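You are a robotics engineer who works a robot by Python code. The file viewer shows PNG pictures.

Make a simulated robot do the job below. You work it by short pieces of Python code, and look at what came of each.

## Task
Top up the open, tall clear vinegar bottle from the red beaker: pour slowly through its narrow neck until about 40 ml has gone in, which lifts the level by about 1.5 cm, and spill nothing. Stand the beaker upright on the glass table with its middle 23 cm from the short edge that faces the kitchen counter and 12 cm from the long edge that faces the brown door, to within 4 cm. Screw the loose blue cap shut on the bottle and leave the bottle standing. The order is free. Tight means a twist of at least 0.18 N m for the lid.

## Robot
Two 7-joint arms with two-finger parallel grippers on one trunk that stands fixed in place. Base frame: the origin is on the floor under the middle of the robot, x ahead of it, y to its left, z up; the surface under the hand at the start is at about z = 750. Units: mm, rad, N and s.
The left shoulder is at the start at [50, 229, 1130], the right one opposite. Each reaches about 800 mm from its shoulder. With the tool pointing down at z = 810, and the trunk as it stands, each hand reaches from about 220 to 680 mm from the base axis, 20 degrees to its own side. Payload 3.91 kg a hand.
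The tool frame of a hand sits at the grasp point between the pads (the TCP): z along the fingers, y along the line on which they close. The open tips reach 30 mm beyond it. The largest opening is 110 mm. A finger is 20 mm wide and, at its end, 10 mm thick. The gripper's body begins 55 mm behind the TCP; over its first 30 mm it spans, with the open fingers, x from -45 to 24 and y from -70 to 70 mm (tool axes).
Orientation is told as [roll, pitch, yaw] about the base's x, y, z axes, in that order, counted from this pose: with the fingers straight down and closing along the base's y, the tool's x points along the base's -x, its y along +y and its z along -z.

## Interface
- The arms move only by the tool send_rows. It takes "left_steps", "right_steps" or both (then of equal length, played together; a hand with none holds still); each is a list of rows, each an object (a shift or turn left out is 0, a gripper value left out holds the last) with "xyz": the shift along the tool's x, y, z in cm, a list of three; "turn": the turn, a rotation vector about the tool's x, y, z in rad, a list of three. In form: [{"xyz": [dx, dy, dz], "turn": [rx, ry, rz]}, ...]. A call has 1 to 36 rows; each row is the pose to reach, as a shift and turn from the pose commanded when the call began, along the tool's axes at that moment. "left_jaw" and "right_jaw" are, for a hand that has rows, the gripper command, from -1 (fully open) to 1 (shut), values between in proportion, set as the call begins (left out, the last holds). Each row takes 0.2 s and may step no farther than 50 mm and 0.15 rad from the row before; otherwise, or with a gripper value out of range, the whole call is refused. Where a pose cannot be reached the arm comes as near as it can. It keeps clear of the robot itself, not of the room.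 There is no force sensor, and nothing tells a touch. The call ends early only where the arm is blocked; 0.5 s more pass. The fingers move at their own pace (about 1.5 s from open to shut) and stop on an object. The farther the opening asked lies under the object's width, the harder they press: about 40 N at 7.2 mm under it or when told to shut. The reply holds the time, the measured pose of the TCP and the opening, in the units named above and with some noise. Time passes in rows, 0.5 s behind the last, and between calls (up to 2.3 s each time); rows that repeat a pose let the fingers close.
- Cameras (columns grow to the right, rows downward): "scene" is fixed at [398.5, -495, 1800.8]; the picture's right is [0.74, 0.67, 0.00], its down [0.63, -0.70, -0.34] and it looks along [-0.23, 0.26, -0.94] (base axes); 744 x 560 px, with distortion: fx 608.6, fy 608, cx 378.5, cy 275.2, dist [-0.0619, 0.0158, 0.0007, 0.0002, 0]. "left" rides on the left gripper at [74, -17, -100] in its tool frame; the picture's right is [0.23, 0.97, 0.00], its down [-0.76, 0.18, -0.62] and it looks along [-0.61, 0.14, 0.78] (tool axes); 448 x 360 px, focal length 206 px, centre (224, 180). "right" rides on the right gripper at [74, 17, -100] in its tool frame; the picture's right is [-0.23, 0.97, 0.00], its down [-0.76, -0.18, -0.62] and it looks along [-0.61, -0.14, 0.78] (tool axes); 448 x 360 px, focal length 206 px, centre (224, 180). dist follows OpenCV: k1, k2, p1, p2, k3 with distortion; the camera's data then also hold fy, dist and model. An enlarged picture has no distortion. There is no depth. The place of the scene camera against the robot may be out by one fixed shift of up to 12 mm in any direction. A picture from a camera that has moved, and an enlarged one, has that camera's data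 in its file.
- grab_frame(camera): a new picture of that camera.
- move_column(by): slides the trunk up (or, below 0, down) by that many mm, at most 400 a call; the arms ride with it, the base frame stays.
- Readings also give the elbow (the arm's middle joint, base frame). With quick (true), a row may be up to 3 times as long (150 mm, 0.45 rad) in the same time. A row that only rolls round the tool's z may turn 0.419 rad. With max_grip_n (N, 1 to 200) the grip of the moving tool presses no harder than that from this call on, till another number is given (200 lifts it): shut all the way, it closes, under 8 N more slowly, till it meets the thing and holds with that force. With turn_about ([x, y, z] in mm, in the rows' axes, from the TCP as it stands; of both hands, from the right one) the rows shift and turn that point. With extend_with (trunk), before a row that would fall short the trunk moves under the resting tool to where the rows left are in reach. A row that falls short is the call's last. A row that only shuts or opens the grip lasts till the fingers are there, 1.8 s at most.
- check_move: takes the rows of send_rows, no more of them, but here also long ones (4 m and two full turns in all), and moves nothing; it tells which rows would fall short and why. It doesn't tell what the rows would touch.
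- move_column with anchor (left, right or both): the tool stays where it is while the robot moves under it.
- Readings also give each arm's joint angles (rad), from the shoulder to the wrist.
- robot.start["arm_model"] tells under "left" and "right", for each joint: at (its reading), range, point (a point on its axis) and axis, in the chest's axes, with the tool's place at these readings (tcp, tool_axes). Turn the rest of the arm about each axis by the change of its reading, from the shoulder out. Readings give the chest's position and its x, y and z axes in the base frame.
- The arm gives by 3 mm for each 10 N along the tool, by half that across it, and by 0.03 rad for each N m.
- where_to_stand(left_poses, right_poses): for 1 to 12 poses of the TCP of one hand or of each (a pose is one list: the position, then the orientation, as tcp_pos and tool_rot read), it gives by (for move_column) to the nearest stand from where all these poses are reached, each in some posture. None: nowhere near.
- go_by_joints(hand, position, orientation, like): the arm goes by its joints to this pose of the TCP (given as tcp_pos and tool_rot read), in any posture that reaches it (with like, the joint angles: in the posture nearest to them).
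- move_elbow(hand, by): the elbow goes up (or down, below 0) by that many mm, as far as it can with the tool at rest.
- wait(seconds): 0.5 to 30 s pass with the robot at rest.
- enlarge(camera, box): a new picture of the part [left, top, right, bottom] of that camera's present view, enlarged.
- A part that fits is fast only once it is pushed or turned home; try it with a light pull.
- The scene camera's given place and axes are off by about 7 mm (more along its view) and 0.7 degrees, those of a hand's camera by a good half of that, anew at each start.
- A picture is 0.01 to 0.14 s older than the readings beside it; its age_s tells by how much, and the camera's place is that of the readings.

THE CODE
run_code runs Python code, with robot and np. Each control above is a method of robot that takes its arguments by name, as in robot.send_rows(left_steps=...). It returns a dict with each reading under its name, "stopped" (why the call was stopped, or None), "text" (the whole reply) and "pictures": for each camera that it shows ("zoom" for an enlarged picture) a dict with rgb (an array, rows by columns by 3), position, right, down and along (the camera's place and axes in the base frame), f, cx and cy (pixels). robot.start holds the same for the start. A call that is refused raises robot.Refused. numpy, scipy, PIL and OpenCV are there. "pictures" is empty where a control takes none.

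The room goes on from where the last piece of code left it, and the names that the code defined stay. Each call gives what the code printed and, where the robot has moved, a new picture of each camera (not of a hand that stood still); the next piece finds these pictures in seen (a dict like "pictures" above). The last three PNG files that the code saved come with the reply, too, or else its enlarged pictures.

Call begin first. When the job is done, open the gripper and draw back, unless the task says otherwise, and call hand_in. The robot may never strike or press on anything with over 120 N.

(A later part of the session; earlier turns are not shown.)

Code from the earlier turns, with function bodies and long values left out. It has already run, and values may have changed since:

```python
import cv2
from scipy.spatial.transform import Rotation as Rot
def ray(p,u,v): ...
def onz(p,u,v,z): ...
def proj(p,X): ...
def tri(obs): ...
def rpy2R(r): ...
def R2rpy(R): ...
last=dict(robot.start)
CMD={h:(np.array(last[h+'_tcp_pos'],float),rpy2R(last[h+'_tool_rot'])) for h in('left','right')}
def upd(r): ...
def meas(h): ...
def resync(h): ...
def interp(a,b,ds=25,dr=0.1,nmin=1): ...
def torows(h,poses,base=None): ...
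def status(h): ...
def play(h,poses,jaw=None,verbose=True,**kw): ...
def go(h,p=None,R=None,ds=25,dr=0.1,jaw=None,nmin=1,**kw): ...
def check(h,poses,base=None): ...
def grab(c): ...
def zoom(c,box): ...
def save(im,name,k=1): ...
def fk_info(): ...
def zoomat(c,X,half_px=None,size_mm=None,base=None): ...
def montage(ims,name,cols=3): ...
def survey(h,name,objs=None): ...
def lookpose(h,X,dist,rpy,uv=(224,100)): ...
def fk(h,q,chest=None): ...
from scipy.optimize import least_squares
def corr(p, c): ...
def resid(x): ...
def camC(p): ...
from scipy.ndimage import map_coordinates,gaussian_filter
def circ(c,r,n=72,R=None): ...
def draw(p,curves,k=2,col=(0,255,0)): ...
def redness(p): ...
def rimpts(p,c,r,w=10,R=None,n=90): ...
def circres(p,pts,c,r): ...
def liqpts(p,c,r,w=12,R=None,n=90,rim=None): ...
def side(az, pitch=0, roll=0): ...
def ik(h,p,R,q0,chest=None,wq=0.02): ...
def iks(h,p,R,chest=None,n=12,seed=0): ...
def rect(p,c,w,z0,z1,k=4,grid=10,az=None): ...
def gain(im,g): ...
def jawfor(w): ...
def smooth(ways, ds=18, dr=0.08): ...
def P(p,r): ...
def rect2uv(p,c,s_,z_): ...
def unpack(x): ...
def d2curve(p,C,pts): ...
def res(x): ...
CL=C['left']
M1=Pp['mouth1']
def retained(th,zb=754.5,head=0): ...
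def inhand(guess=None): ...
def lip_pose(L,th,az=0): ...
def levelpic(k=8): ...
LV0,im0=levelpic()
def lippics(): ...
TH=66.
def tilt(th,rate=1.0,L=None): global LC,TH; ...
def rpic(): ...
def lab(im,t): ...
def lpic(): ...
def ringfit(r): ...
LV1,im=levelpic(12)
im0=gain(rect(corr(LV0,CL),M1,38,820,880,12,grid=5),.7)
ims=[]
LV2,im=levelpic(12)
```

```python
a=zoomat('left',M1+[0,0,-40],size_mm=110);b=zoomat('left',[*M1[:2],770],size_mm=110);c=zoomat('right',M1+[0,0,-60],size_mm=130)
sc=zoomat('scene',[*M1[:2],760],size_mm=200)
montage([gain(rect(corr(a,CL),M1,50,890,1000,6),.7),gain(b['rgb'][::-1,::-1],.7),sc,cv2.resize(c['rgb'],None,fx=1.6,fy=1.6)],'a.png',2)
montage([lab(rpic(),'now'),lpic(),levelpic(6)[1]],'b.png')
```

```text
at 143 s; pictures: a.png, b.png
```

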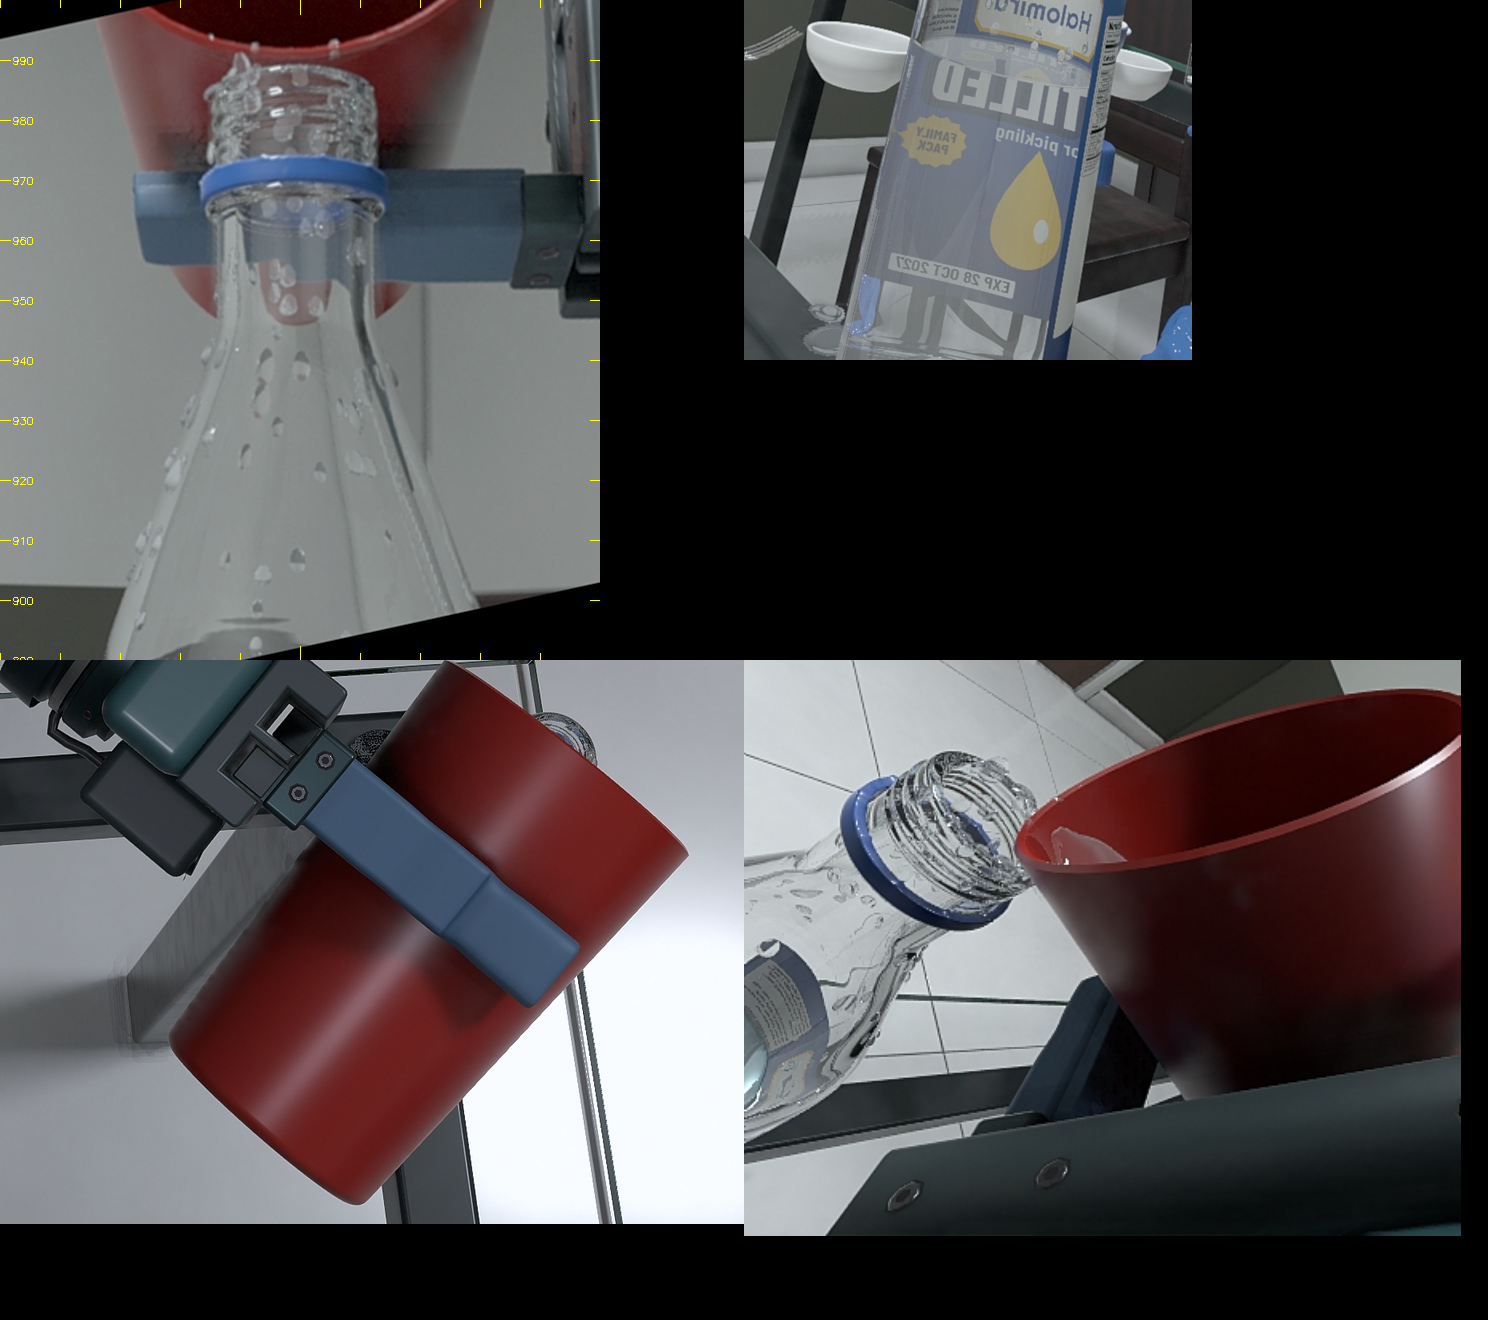

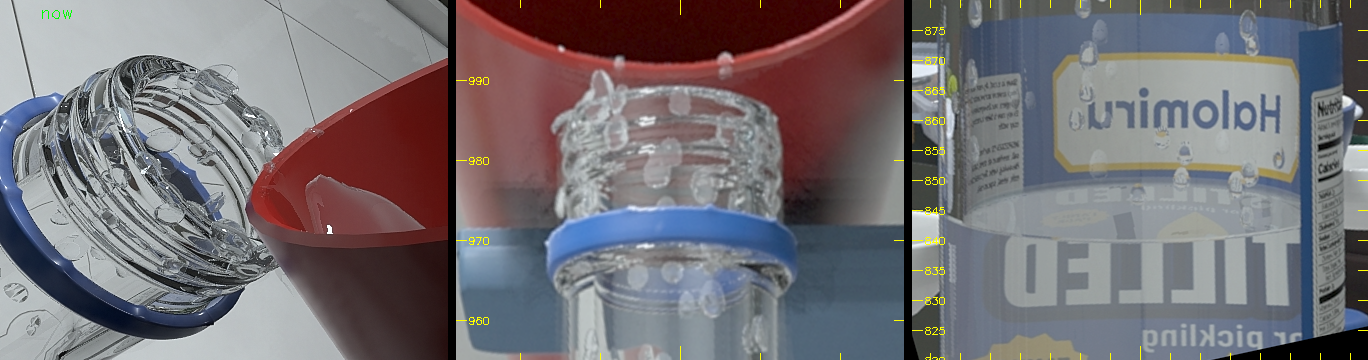

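```python
montage([cv2.resize(ims[i],None,fx=2,fy=2,interpolation=cv2.INTER_CUBIC) for i in(0,1,3,4)],'a.png',2)
b=zoom('left',[215,0,305,72]);b2=zoom('left',[160,0,250,72])
def topview(p,c,w,z,k=5):
    s=np.arange(-w,w,1/k);X,Y=np.meshgrid(c[0]+s,c[1]-s)
    uv=proj(p,np.stack([X,Y,0*X+z],-1).reshape(-1,3)).reshape(*X.shape,2).astype(np.float32)
    return cv2.remap(np.ascontiguousarray(p['rgb']).astype(np.uint8),uv[...,0],uv[...,1],cv2.INTER_CUBIC)
montage([gain(cv2.resize(x['rgb'][::-1,::-1],None,fx=1.6,fy=1.6),.7) for x in(b,b2)]+[gain(topview(corr(b,CL),M1,70,751),.7)],'b.png')
```

```text
at 143 s; pictures: a.png
```

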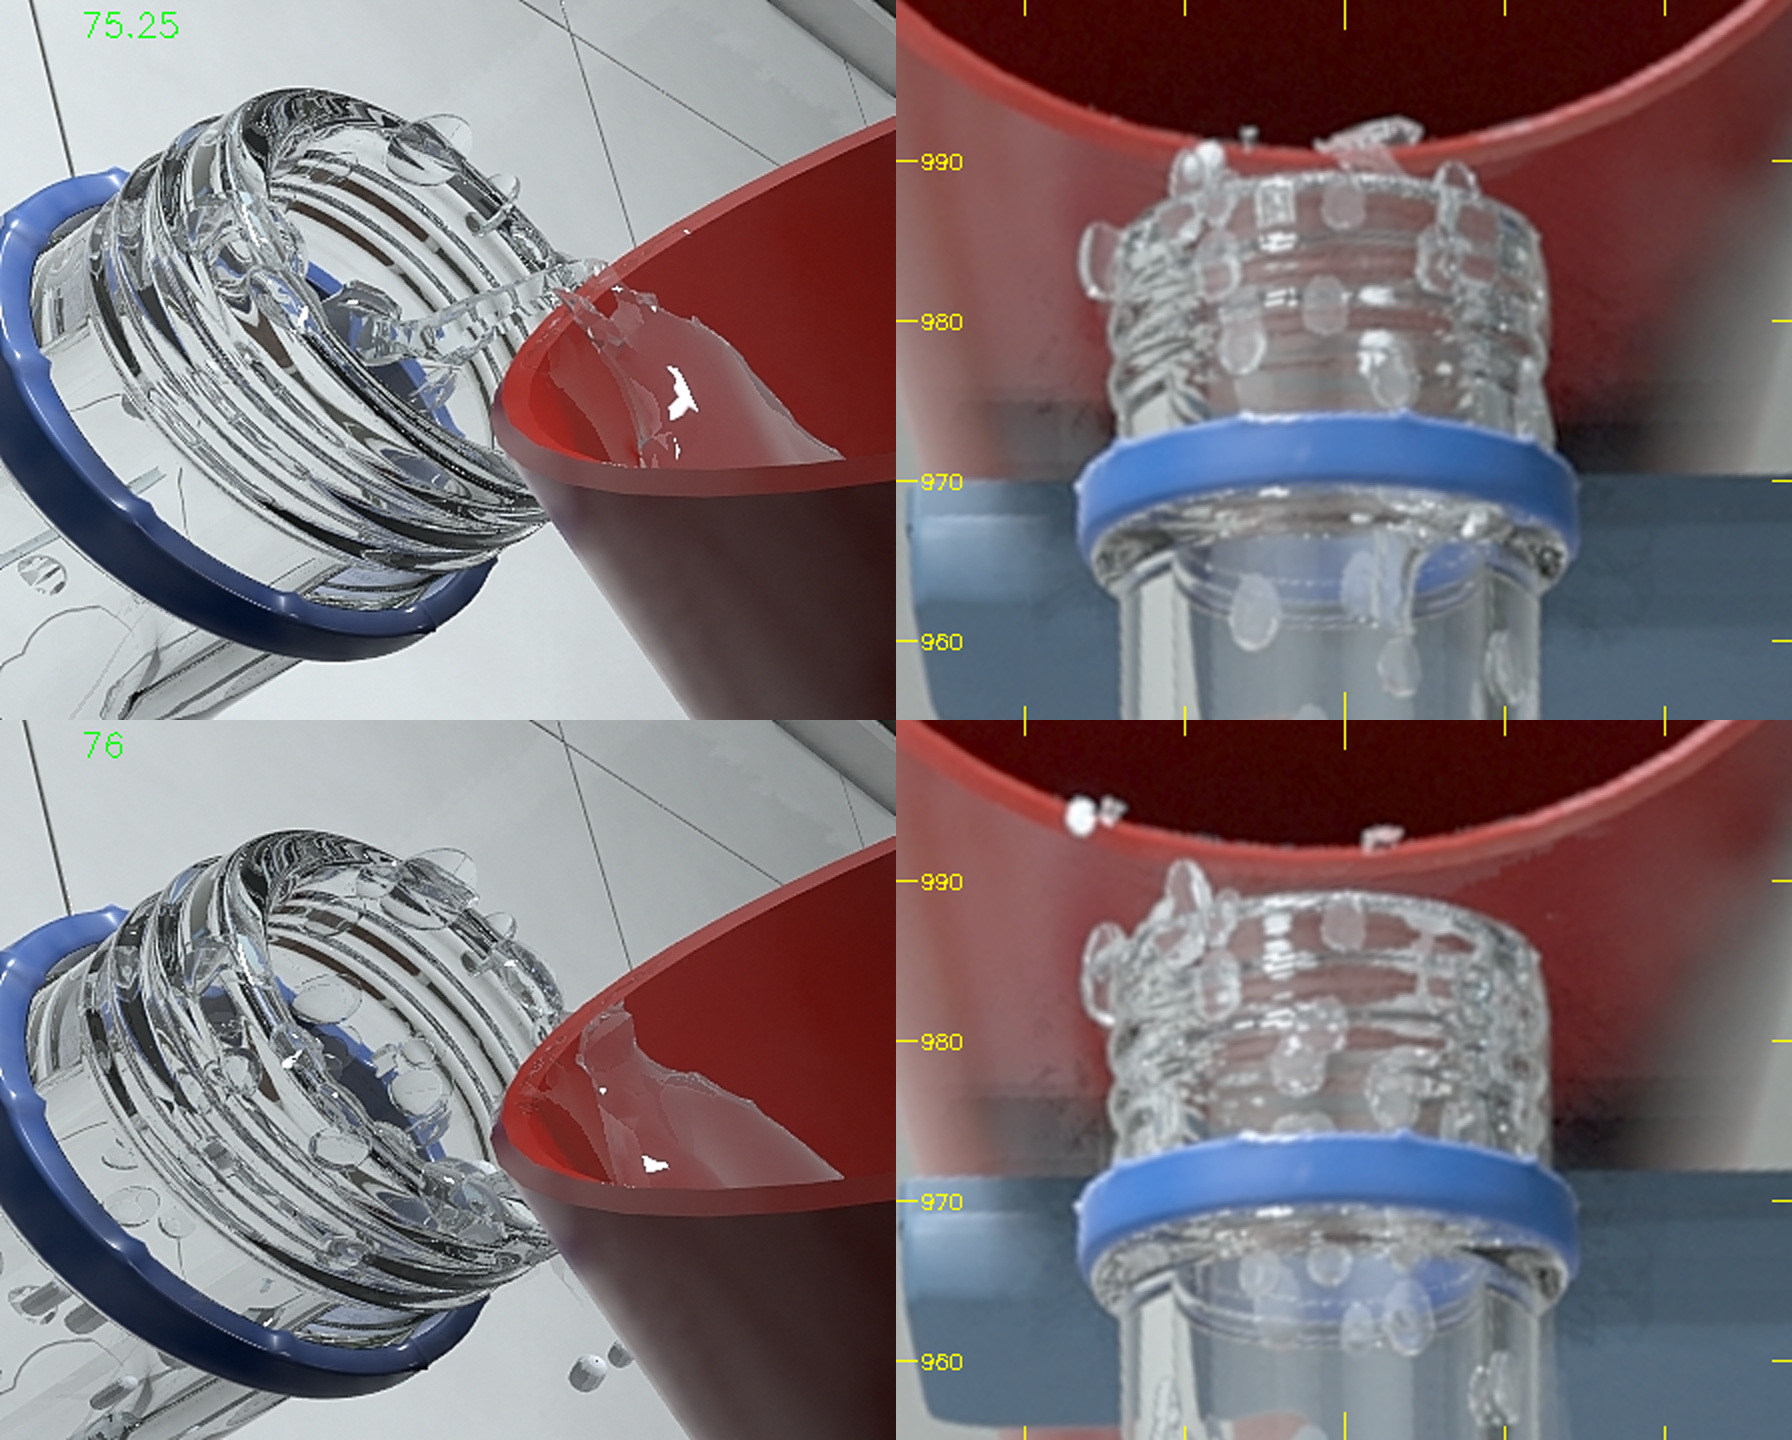

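View /workdir/runs/start0/b.png

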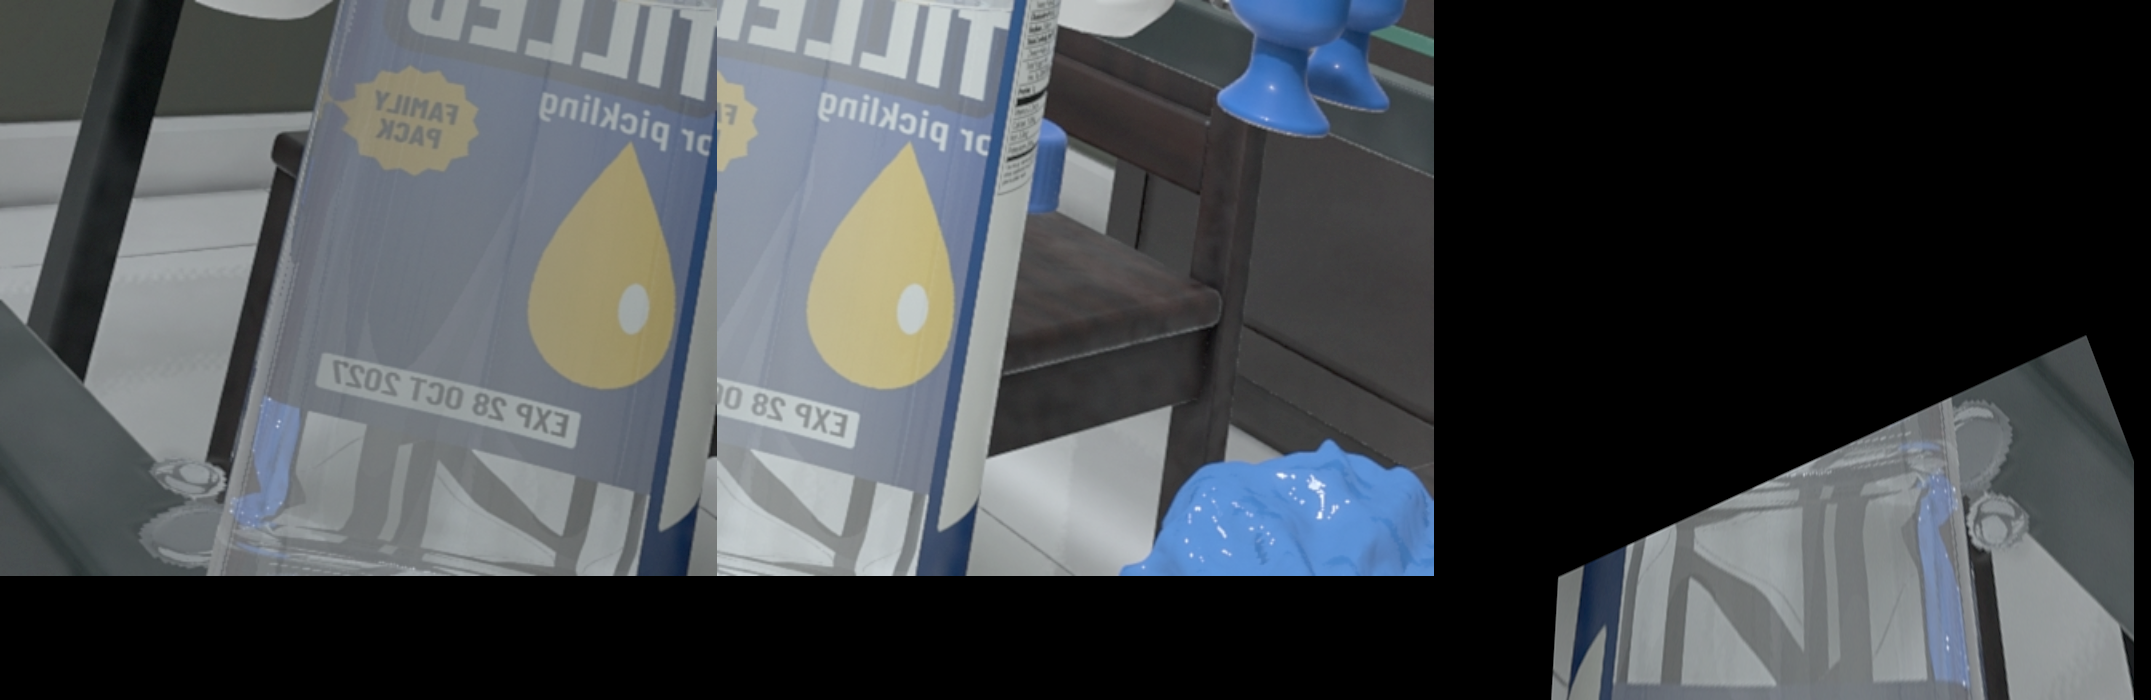

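```python
tilt(73.5,0.5,M1+[0.2,-1.8,6.5]);upd(robot.wait(seconds=1))
def snap():
    a=zoom('left',[150,165,225,225]) ;b=zoom('right',[150,0,300,60+0]) if False else zoom('right',[60,0,210,120])
    return a,b
def gray(p): return cv2.cvtColor(np.ascontiguousarray(p['rgb']).astype(np.uint8),cv2.COLOR_RGB2GRAY).astype(np.float32)
a,b=snap();montage([a,b],'a.png')
```

```text
at 149 s; pictures: scene, a.png
```

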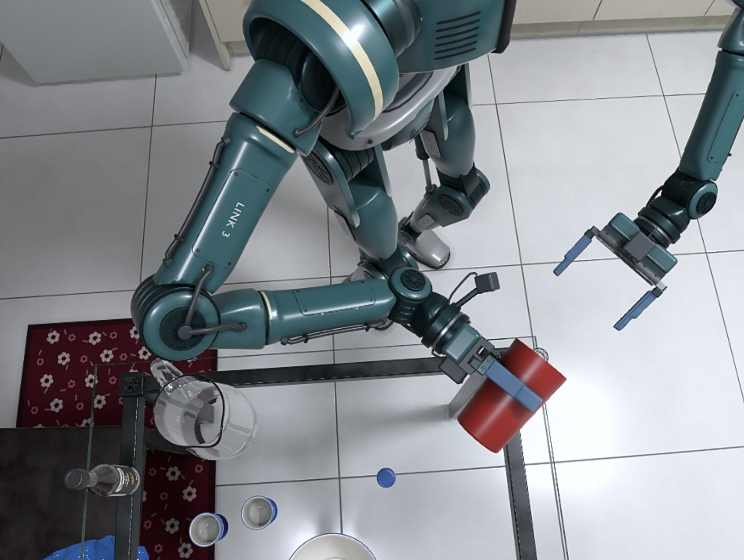

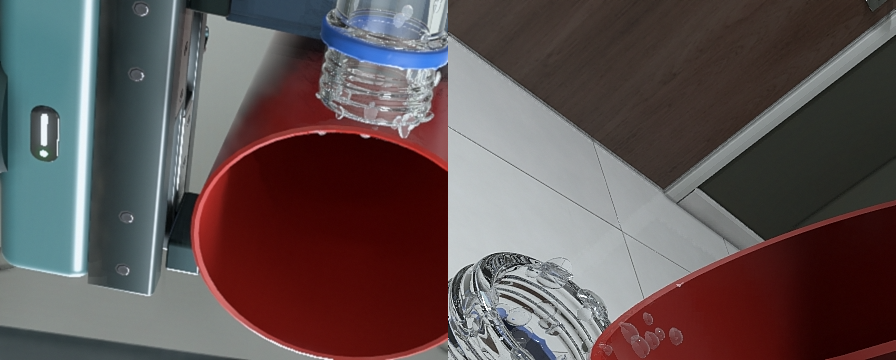

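```python
def regL(a0,a):
    m=np.zeros((360,448),np.uint8);m[5:280,15:175]=1
    w=np.eye(2,3,dtype=np.float32)
    _,w=cv2.findTransformECC(gray(a0),gray(a),w,cv2.MOTION_TRANSLATION,(3,100,1e-6),m,5)
    return w[:,2]*0.27
def regR(b0,b):
    g0=gaussian_filter(gray(b0),1.5);g=gaussian_filter(gray(b),1.5)
    U,Vv=np.meshgrid(np.arange(130,435,2),np.arange(8,195,2));U=U.ravel();Vv=Vv.ravel()
    D=np.stack([(U-b0['cx'])/b0['f'],(Vv-b0['cy'])/b0['f'],np.ones(len(U))],1);t=g0[Vv,U];Cb=camC(b0)
    def f(x):
        E=D@Rot.from_rotvec(x[:3]/1000).as_matrix();return map_coordinates(g,[E[:,1]/E[:,2]*b['f']+b['cy'],E[:,0]/E[:,2]*b['f']+b['cx']],order=1,mode='nearest')*(1+x[3]/100)-t
    s=least_squares(f,np.zeros(4),diff_step=None,x_scale=1,method='lm');return np.degrees(Cb@s.x[:3]/1000)
A0,Bb0=snap()
def rep(t):
    a,b=snap();print(t,last['time'],'shift mm',regL(A0,a),'rot deg',regR(Bb0,b),'q',last['right_joint angles'])
for i in range(3):
    play('right',[CMD['right']]*3,verbose=False);rep('hold')
def roll(d,n):
    p,R=CMD['right'];play('right',[(p,R@Rot.from_rotvec([0,0,-np.radians(d*u)]).as_matrix()) for u in np.arange(1,n+1)/n],verbose=False)
for i in range(5):
    roll(-0.1,3);rep('roll-')
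for i in range(5):
    roll(0.1,3);rep('roll+')
```

```text
hold 149.8 shift mm [-0.005 -0.019] rot deg [0. 0. 0.] q [0.436, 1.26, -1.251, 2.171, 2.154, 1.075, 0.775]
hold 150.5 shift mm [-0.    -0.015] rot deg [0. 0. 0.] q [0.436, 1.26, -1.251, 2.171, 2.154, 1.075, 0.775]
hold 151.2 shift mm [ 0.004 -0.011] rot deg [0. 0. 0.] q [0.436, 1.26, -1.251, 2.171, 2.154, 1.075, 0.775]
roll- 151.9 shift mm [-0.484 -0.683] rot deg [0. 0. 0.] q [0.435, 1.264, -1.251, 2.171, 2.15, 1.077, 0.778]
roll- 152.8 shift mm [ 0.25  -0.586] rot deg [0. 0. 0.] q [0.436, 1.26, -1.251, 2.169, 2.152, 1.075, 0.775]
roll- 153.9 shift mm [-0.249 -1.219] rot deg [0. 0. 0.] q [0.435, 1.262, -1.253, 2.169, 2.149, 1.075, 0.78]
roll- 155.3 shift mm [-0.129 -1.504] rot deg [0. 0. 0.] q [0.433, 1.258, -1.251, 2.168, 2.149, 1.077, 0.778]
roll- 156.7 shift mm [-0.553 -0.385] rot deg [0. 0. 0.] q [0.435, 1.264, -1.25, 2.173, 2.159, 1.073, 0.78]
roll+ 157.8 shift mm [-0.58   0.216] rot deg [0. 0. 0.] q [0.435, 1.265, -1.248, 2.176, 2.161, 1.073, 0.778]
roll+ 158.9 shift mm [-0.781 -0.341] rot deg [0. 0. 0.] q [0.433, 1.262, -1.25, 2.173, 2.152, 1.077, 0.778]
roll+ 160.0 shift mm [-0.521 -0.54 ] rot deg [0. 0. 0.] q [0.433, 1.262, -1.25, 2.171, 2.15, 1.075, 0.778]
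roll+ 160.9 shift mm [0.046 0.005] rot deg [0. 0. 0.] q [0.435, 1.26, -1.248, 2.171, 2.154, 1.075, 0.775]
roll+ 162.1 shift mm [-0.554 -0.208] rot deg [0. 0. 0.] q [0.433, 1.258, -1.25, 2.171, 2.152, 1.077, 0.775]
at 162 s; pictures: scene, 338_zoom.png, 340_zoom.png, 341_zoom.png
```

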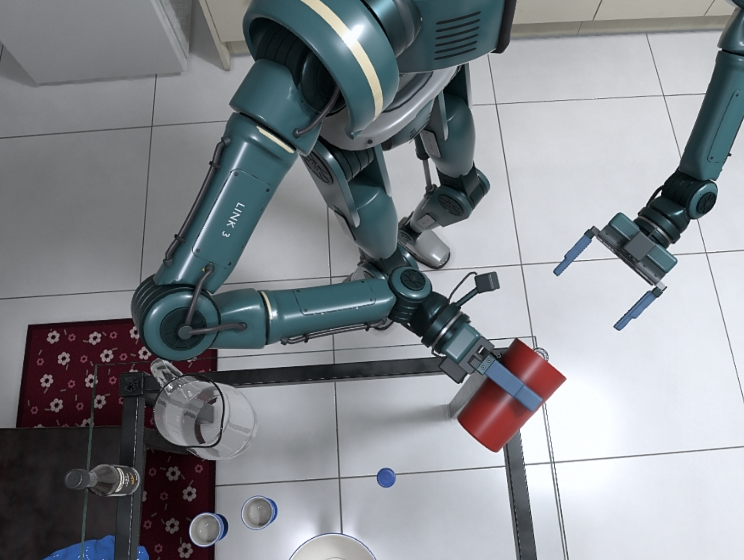

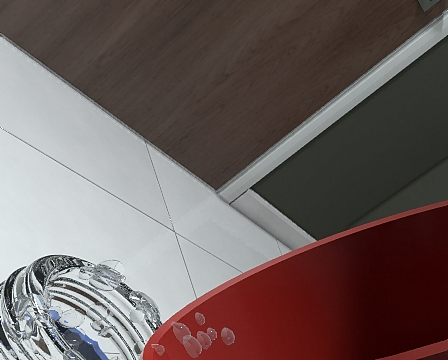

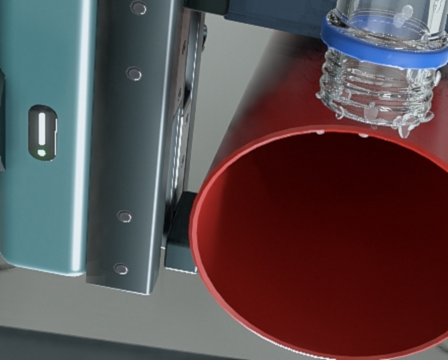

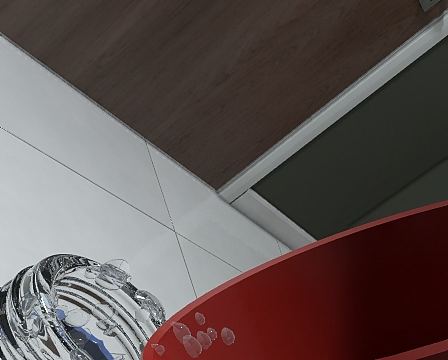

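```python
LC=M1+[0,-1.8,4.9]
def step(th,rest=2.5,pics=True):
    global TH
    play('right',[lip_pose(LC,th)],verbose=False);TH=th
    out=[]
    if pics: out=[lab(rpic(),'%.2f'%th),lpic()]
    upd(robot.wait(seconds=rest));return out
for th in(74,74.6,75.1,75.5): step(th,2,False)
ims=[lab(rpic(),'75.5'),lpic()]
for th in(75.8,76.1): ims+=step(th)
montage(ims,'a.png',2)
LV3,im=levelpic(12);save(im,'b.png')
```

```text
at 181 s; pictures: scene, a.png, b.png
```

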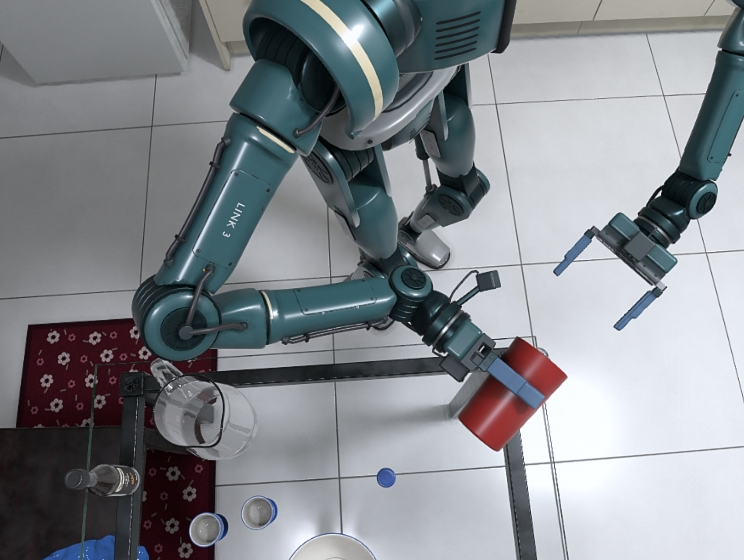

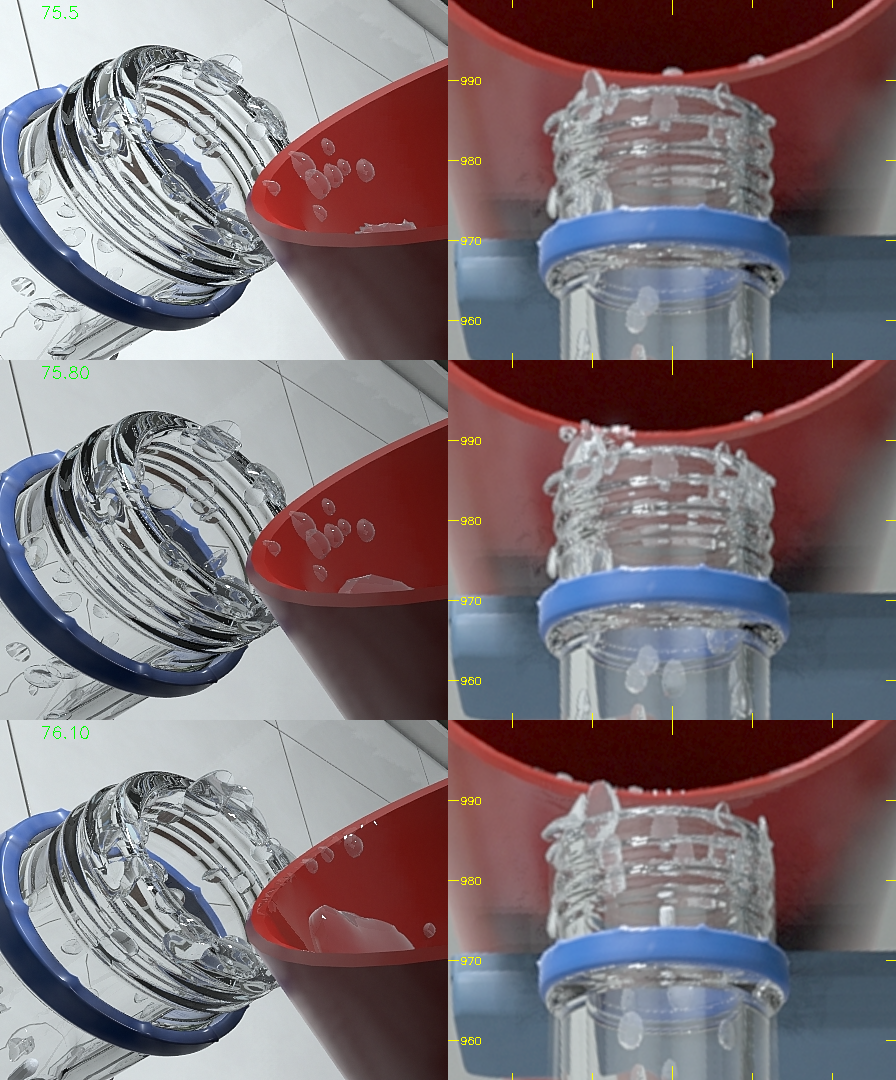

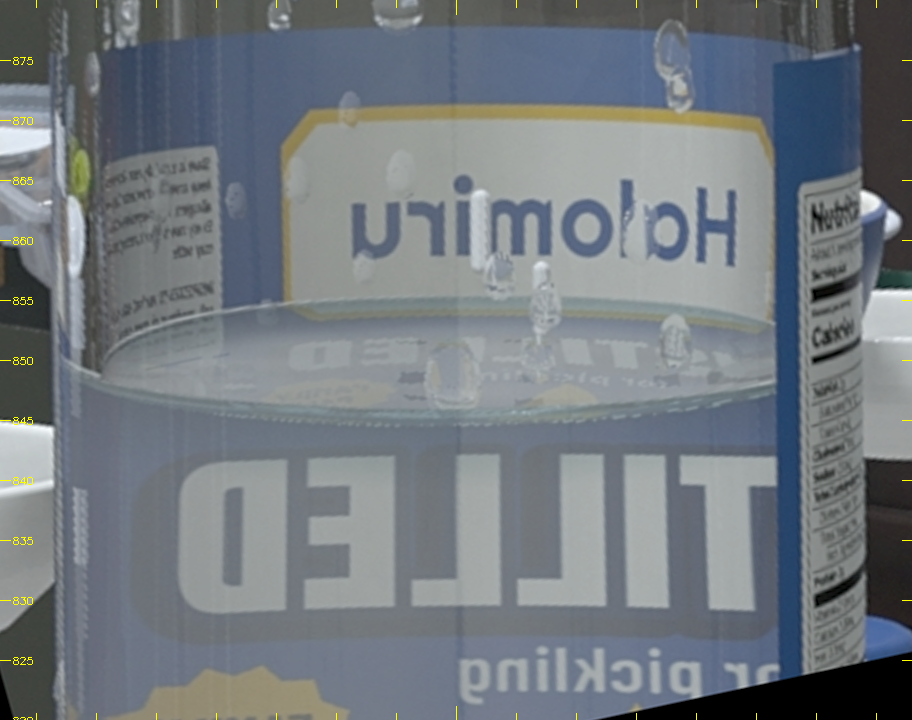

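```python
ims=[]
for i in range(3):
    ims+=[lab(rpic(),'%.1f'%last['time']),lpic(),levelpic(6)[1]];upd(robot.wait(seconds=2))
montage(ims,'a.png',3)
LV3,im=levelpic(12)
b=zoom('left',[215,0,305,72])
montage([im,gain(cv2.resize(b['rgb'][::-1,::-1],None,fx=1.6,fy=1.6),.7)],'b.png')
```

```text
at 194 s; pictures: scene, a.png, b.png
```

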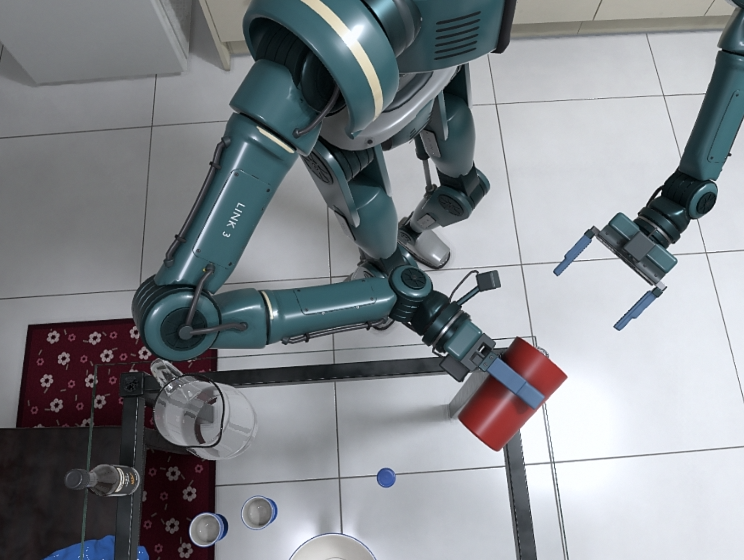

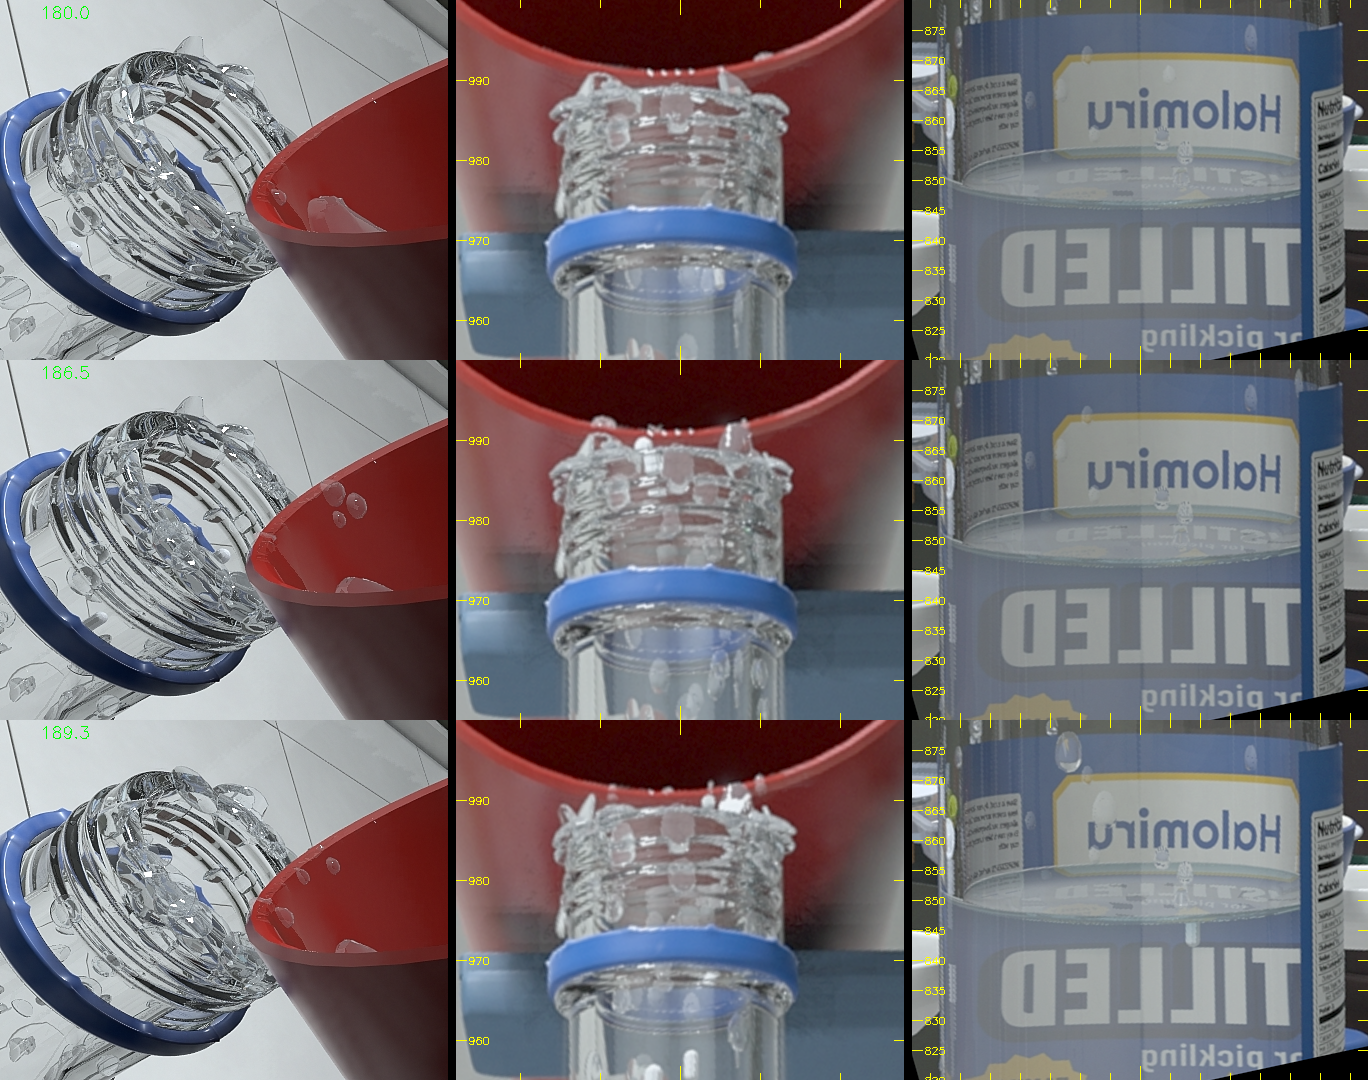

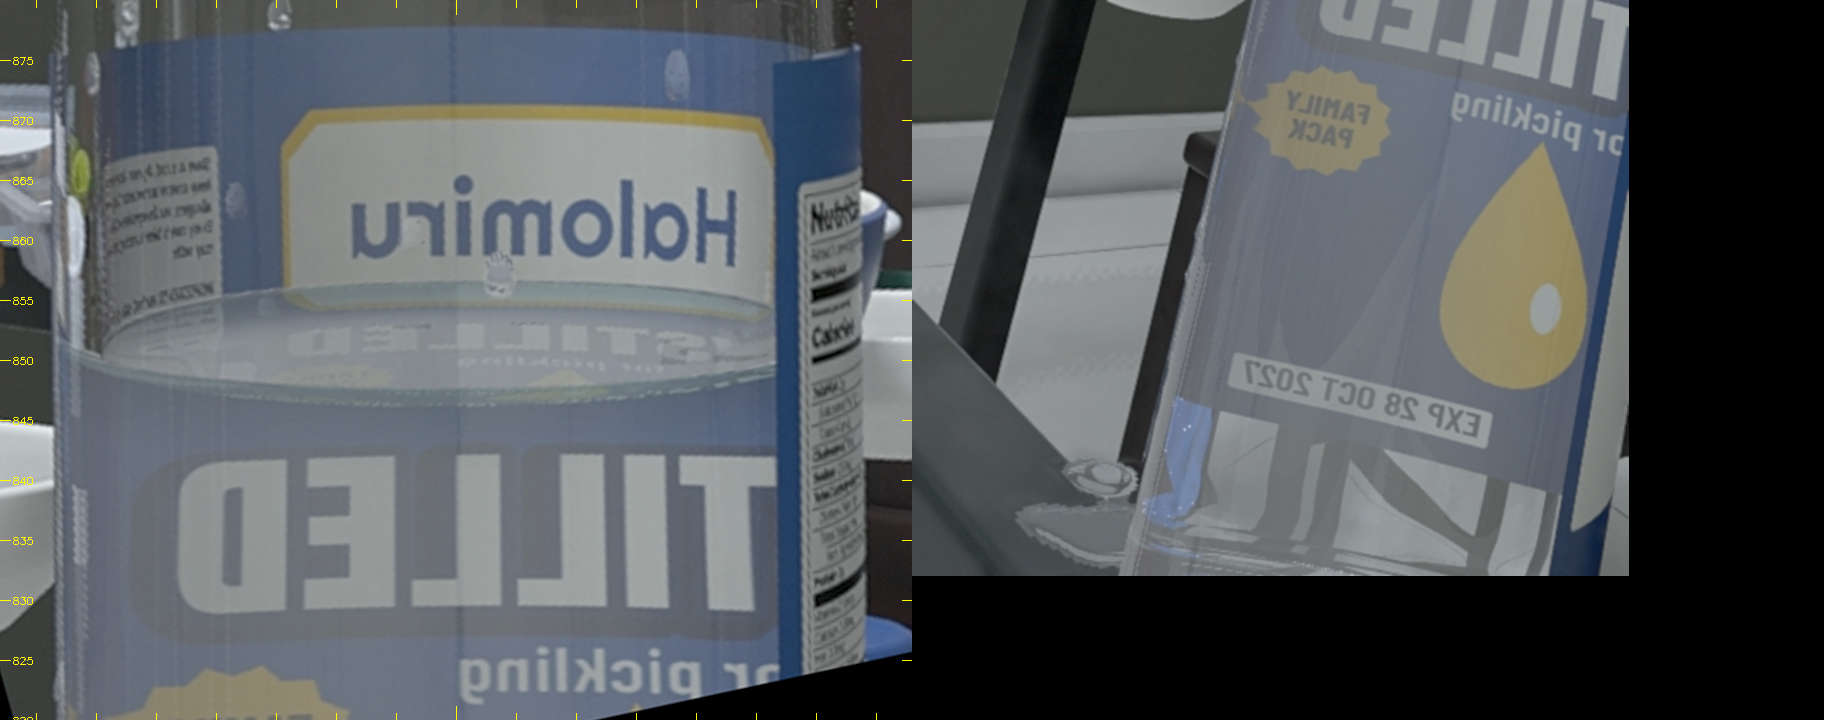

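```python
LC=M1+[0,-1.8,6]
play('right',[lip_pose(LC,t) for t in(75.5,74.5,73.5,72.7,72.2,72)],verbose=False);TH=72
ims=[]
for i in range(3):
    upd(robot.wait(seconds=3));ims+=[lab(rpic(),'%.1f'%last['time']),lpic(),levelpic(6)[1]]
montage(ims,'a.png',3)
LV4,im=levelpic(12);save(im,'b.png')
```

```text
at 204 s; pictures: scene, right, a.png, b.png
```

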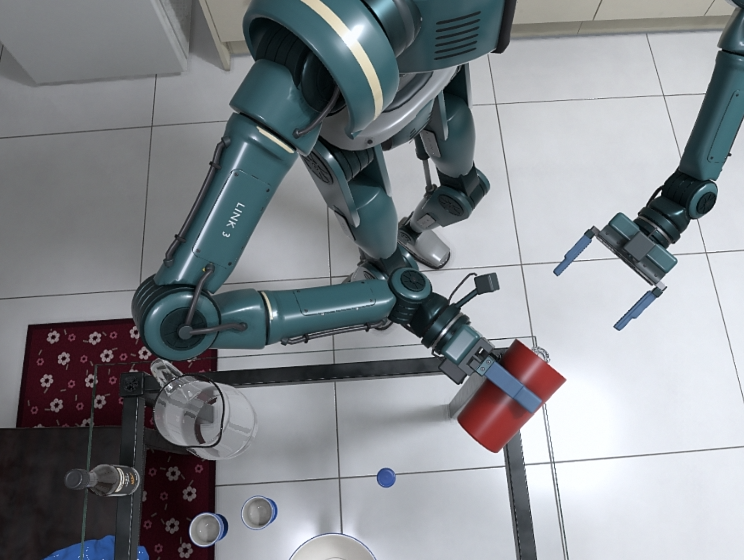

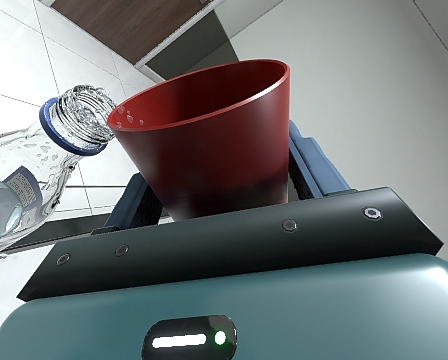

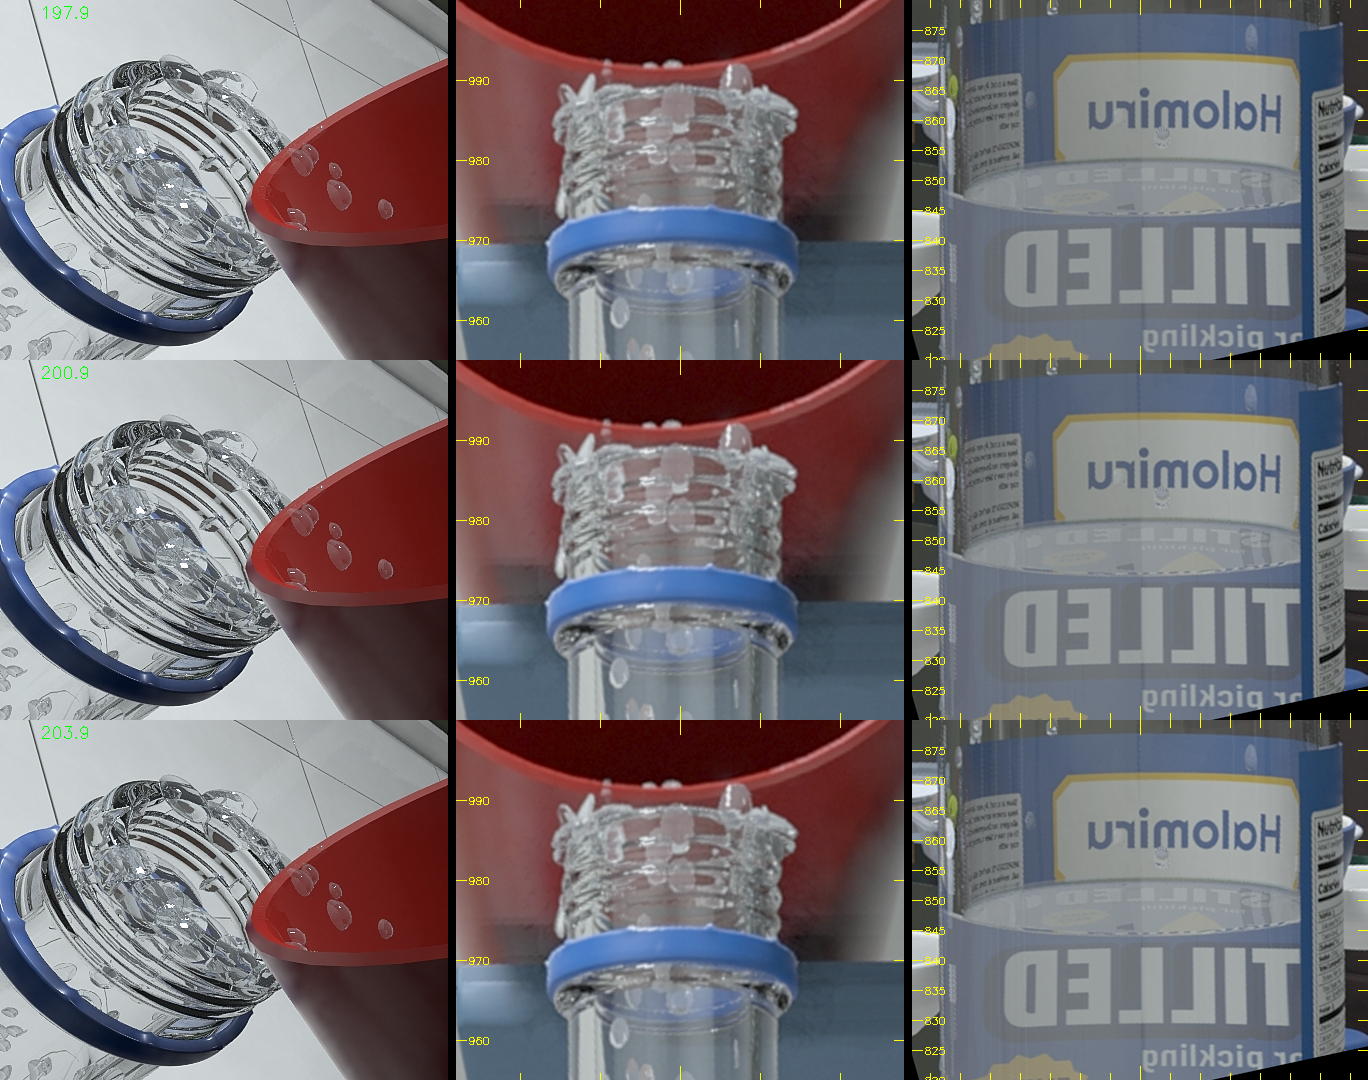

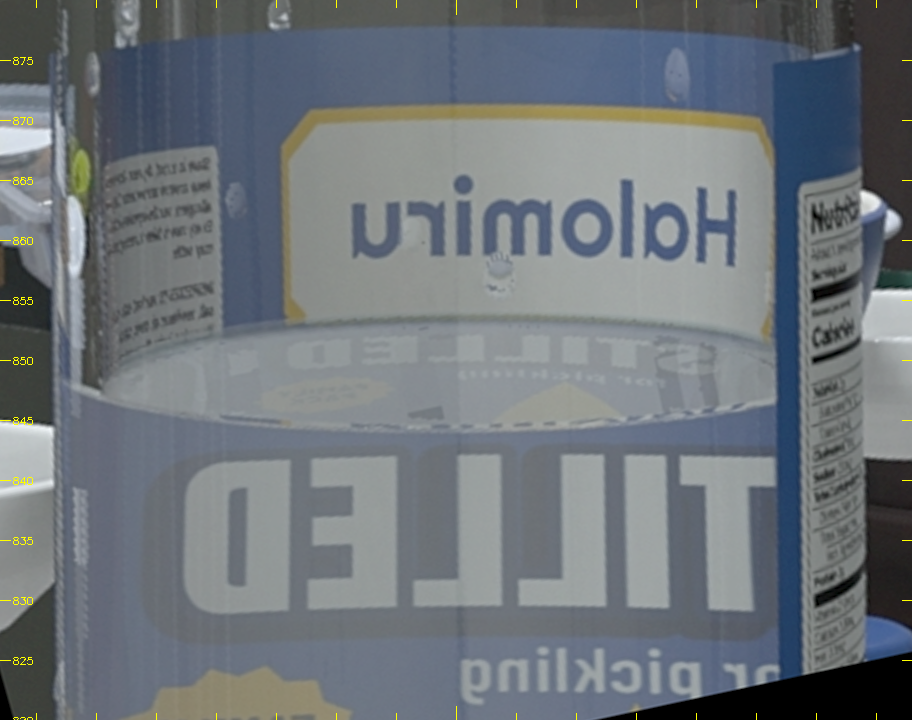

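```python
LW=CMD['left']
ps=lookpose('left',[*M1[:2],751],300,[0,-0.55,np.radians(-95)],(224,110));print(ps[0])
print(check('left',interp(LW,ps,20,0.1)))
go('left',*ps,ds=20,dr=0.1);upd(robot.wait(seconds=0.5))
b=zoomat('left',[*M1[:2],751],size_mm=130)
montage([gain(cv2.resize(b['rgb'][::-1,::-1],None,fx=2,fy=2),.7),gain(topview(corr(b,CL),M1,75,751,4.8),.7)],'a.png')
```

```text
[ 448.924 -120.163  893.013]
left hand would fall short: row 7 (row 7: joint 3, 5 at its end (1 is at the shoulder); short by 9.0 mm and 0.105 rad; another posture of the arm reaches the last pose; with extend_with the robot looks for a place from which the rows are in reach)
STOP None time: 205.5
left_tcp_pos: [450.4, -112.3, 897.4]
left_tool_rot: [0.005, -0.653, -1.655]
left_opening: 110.0
left_joint angles: [1.703, -0.157, -2.571, 1.302, -2.834, -0.339, -1.728]
left_elbow: [352.4, 172.8, 1275.2]
left hand out of reach, approached as far as the arm can: row 7 (row 7: joint 3, 5 at its end (1 is at the shoulder); short by 8.0 mm and 0.105 rad)
right_tcp_pos: [446.1, -297.5, 1013.8]
right_tool_rot: [1.571, 0.31, -1.574]
right_opening: 76.6
right_joint angles: [0.424, 1.251, -1.244, 2.159, 2.143, 1.073, 0.799]
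right_elbow: [102.7, -514.6, 1149.5]
left joints allow a turn about the tool's z of: [1.222, -4.712]
trunk travel left (down, up): [-470.0, 33.0]
chest position: [-0.8, 0.3, 1251.1]
chest axes: [[1.0, 0.0, 0.0001], [0.0, 1.0, 0.0], [-0.0001, 0.0, 1.0]]
Traceback (most recent call last):
  File "code50", line 5, in <module>
    go('left',*ps,ds=20,dr=0.1);upd(robot.wait(seconds=0.5))
    ~~^^^^^^^^^^^^^^^^^^^^^^^^^
  File "code3", line 40, in go
    return play(h,interp(CMD[h],(p,R),ds,dr,nmin),jaw=jaw,**kw)
  File "code3", line 34, in play
    print('STOP',r['stopped'],r['text']); resync(h); raise RuntimeError('stopped')
                                                     ^^^^^^^^^^^^^^^^^^^^^^^^^^^^^
RuntimeError: stopped
at 206 s; pictures: scene, left
```

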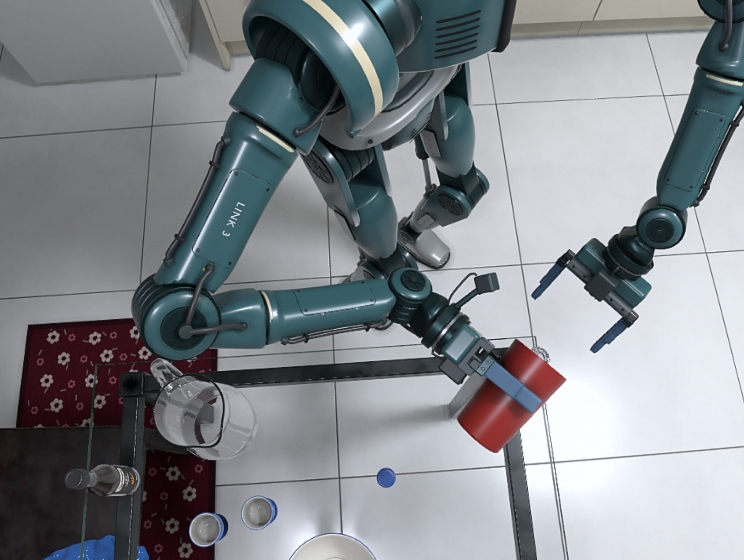

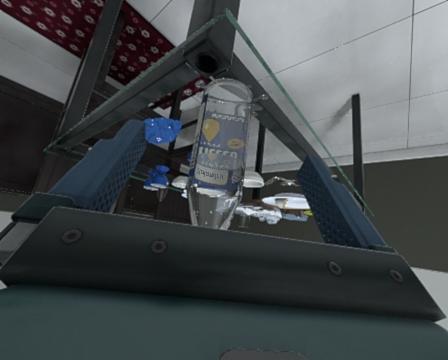

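```python
upd(robot.wait(seconds=0.5));resync('left')
b=zoomat('left',[*M1[:2],751],size_mm=120)
montage([gain(cv2.resize(b['rgb'][::-1,::-1],None,fx=2,fy=2),.7),gain(topview(corr(b,CL),M1,75,751,4.8),.7)],'a.png')
```

```text
at 207 s; pictures: scene, a.png
```

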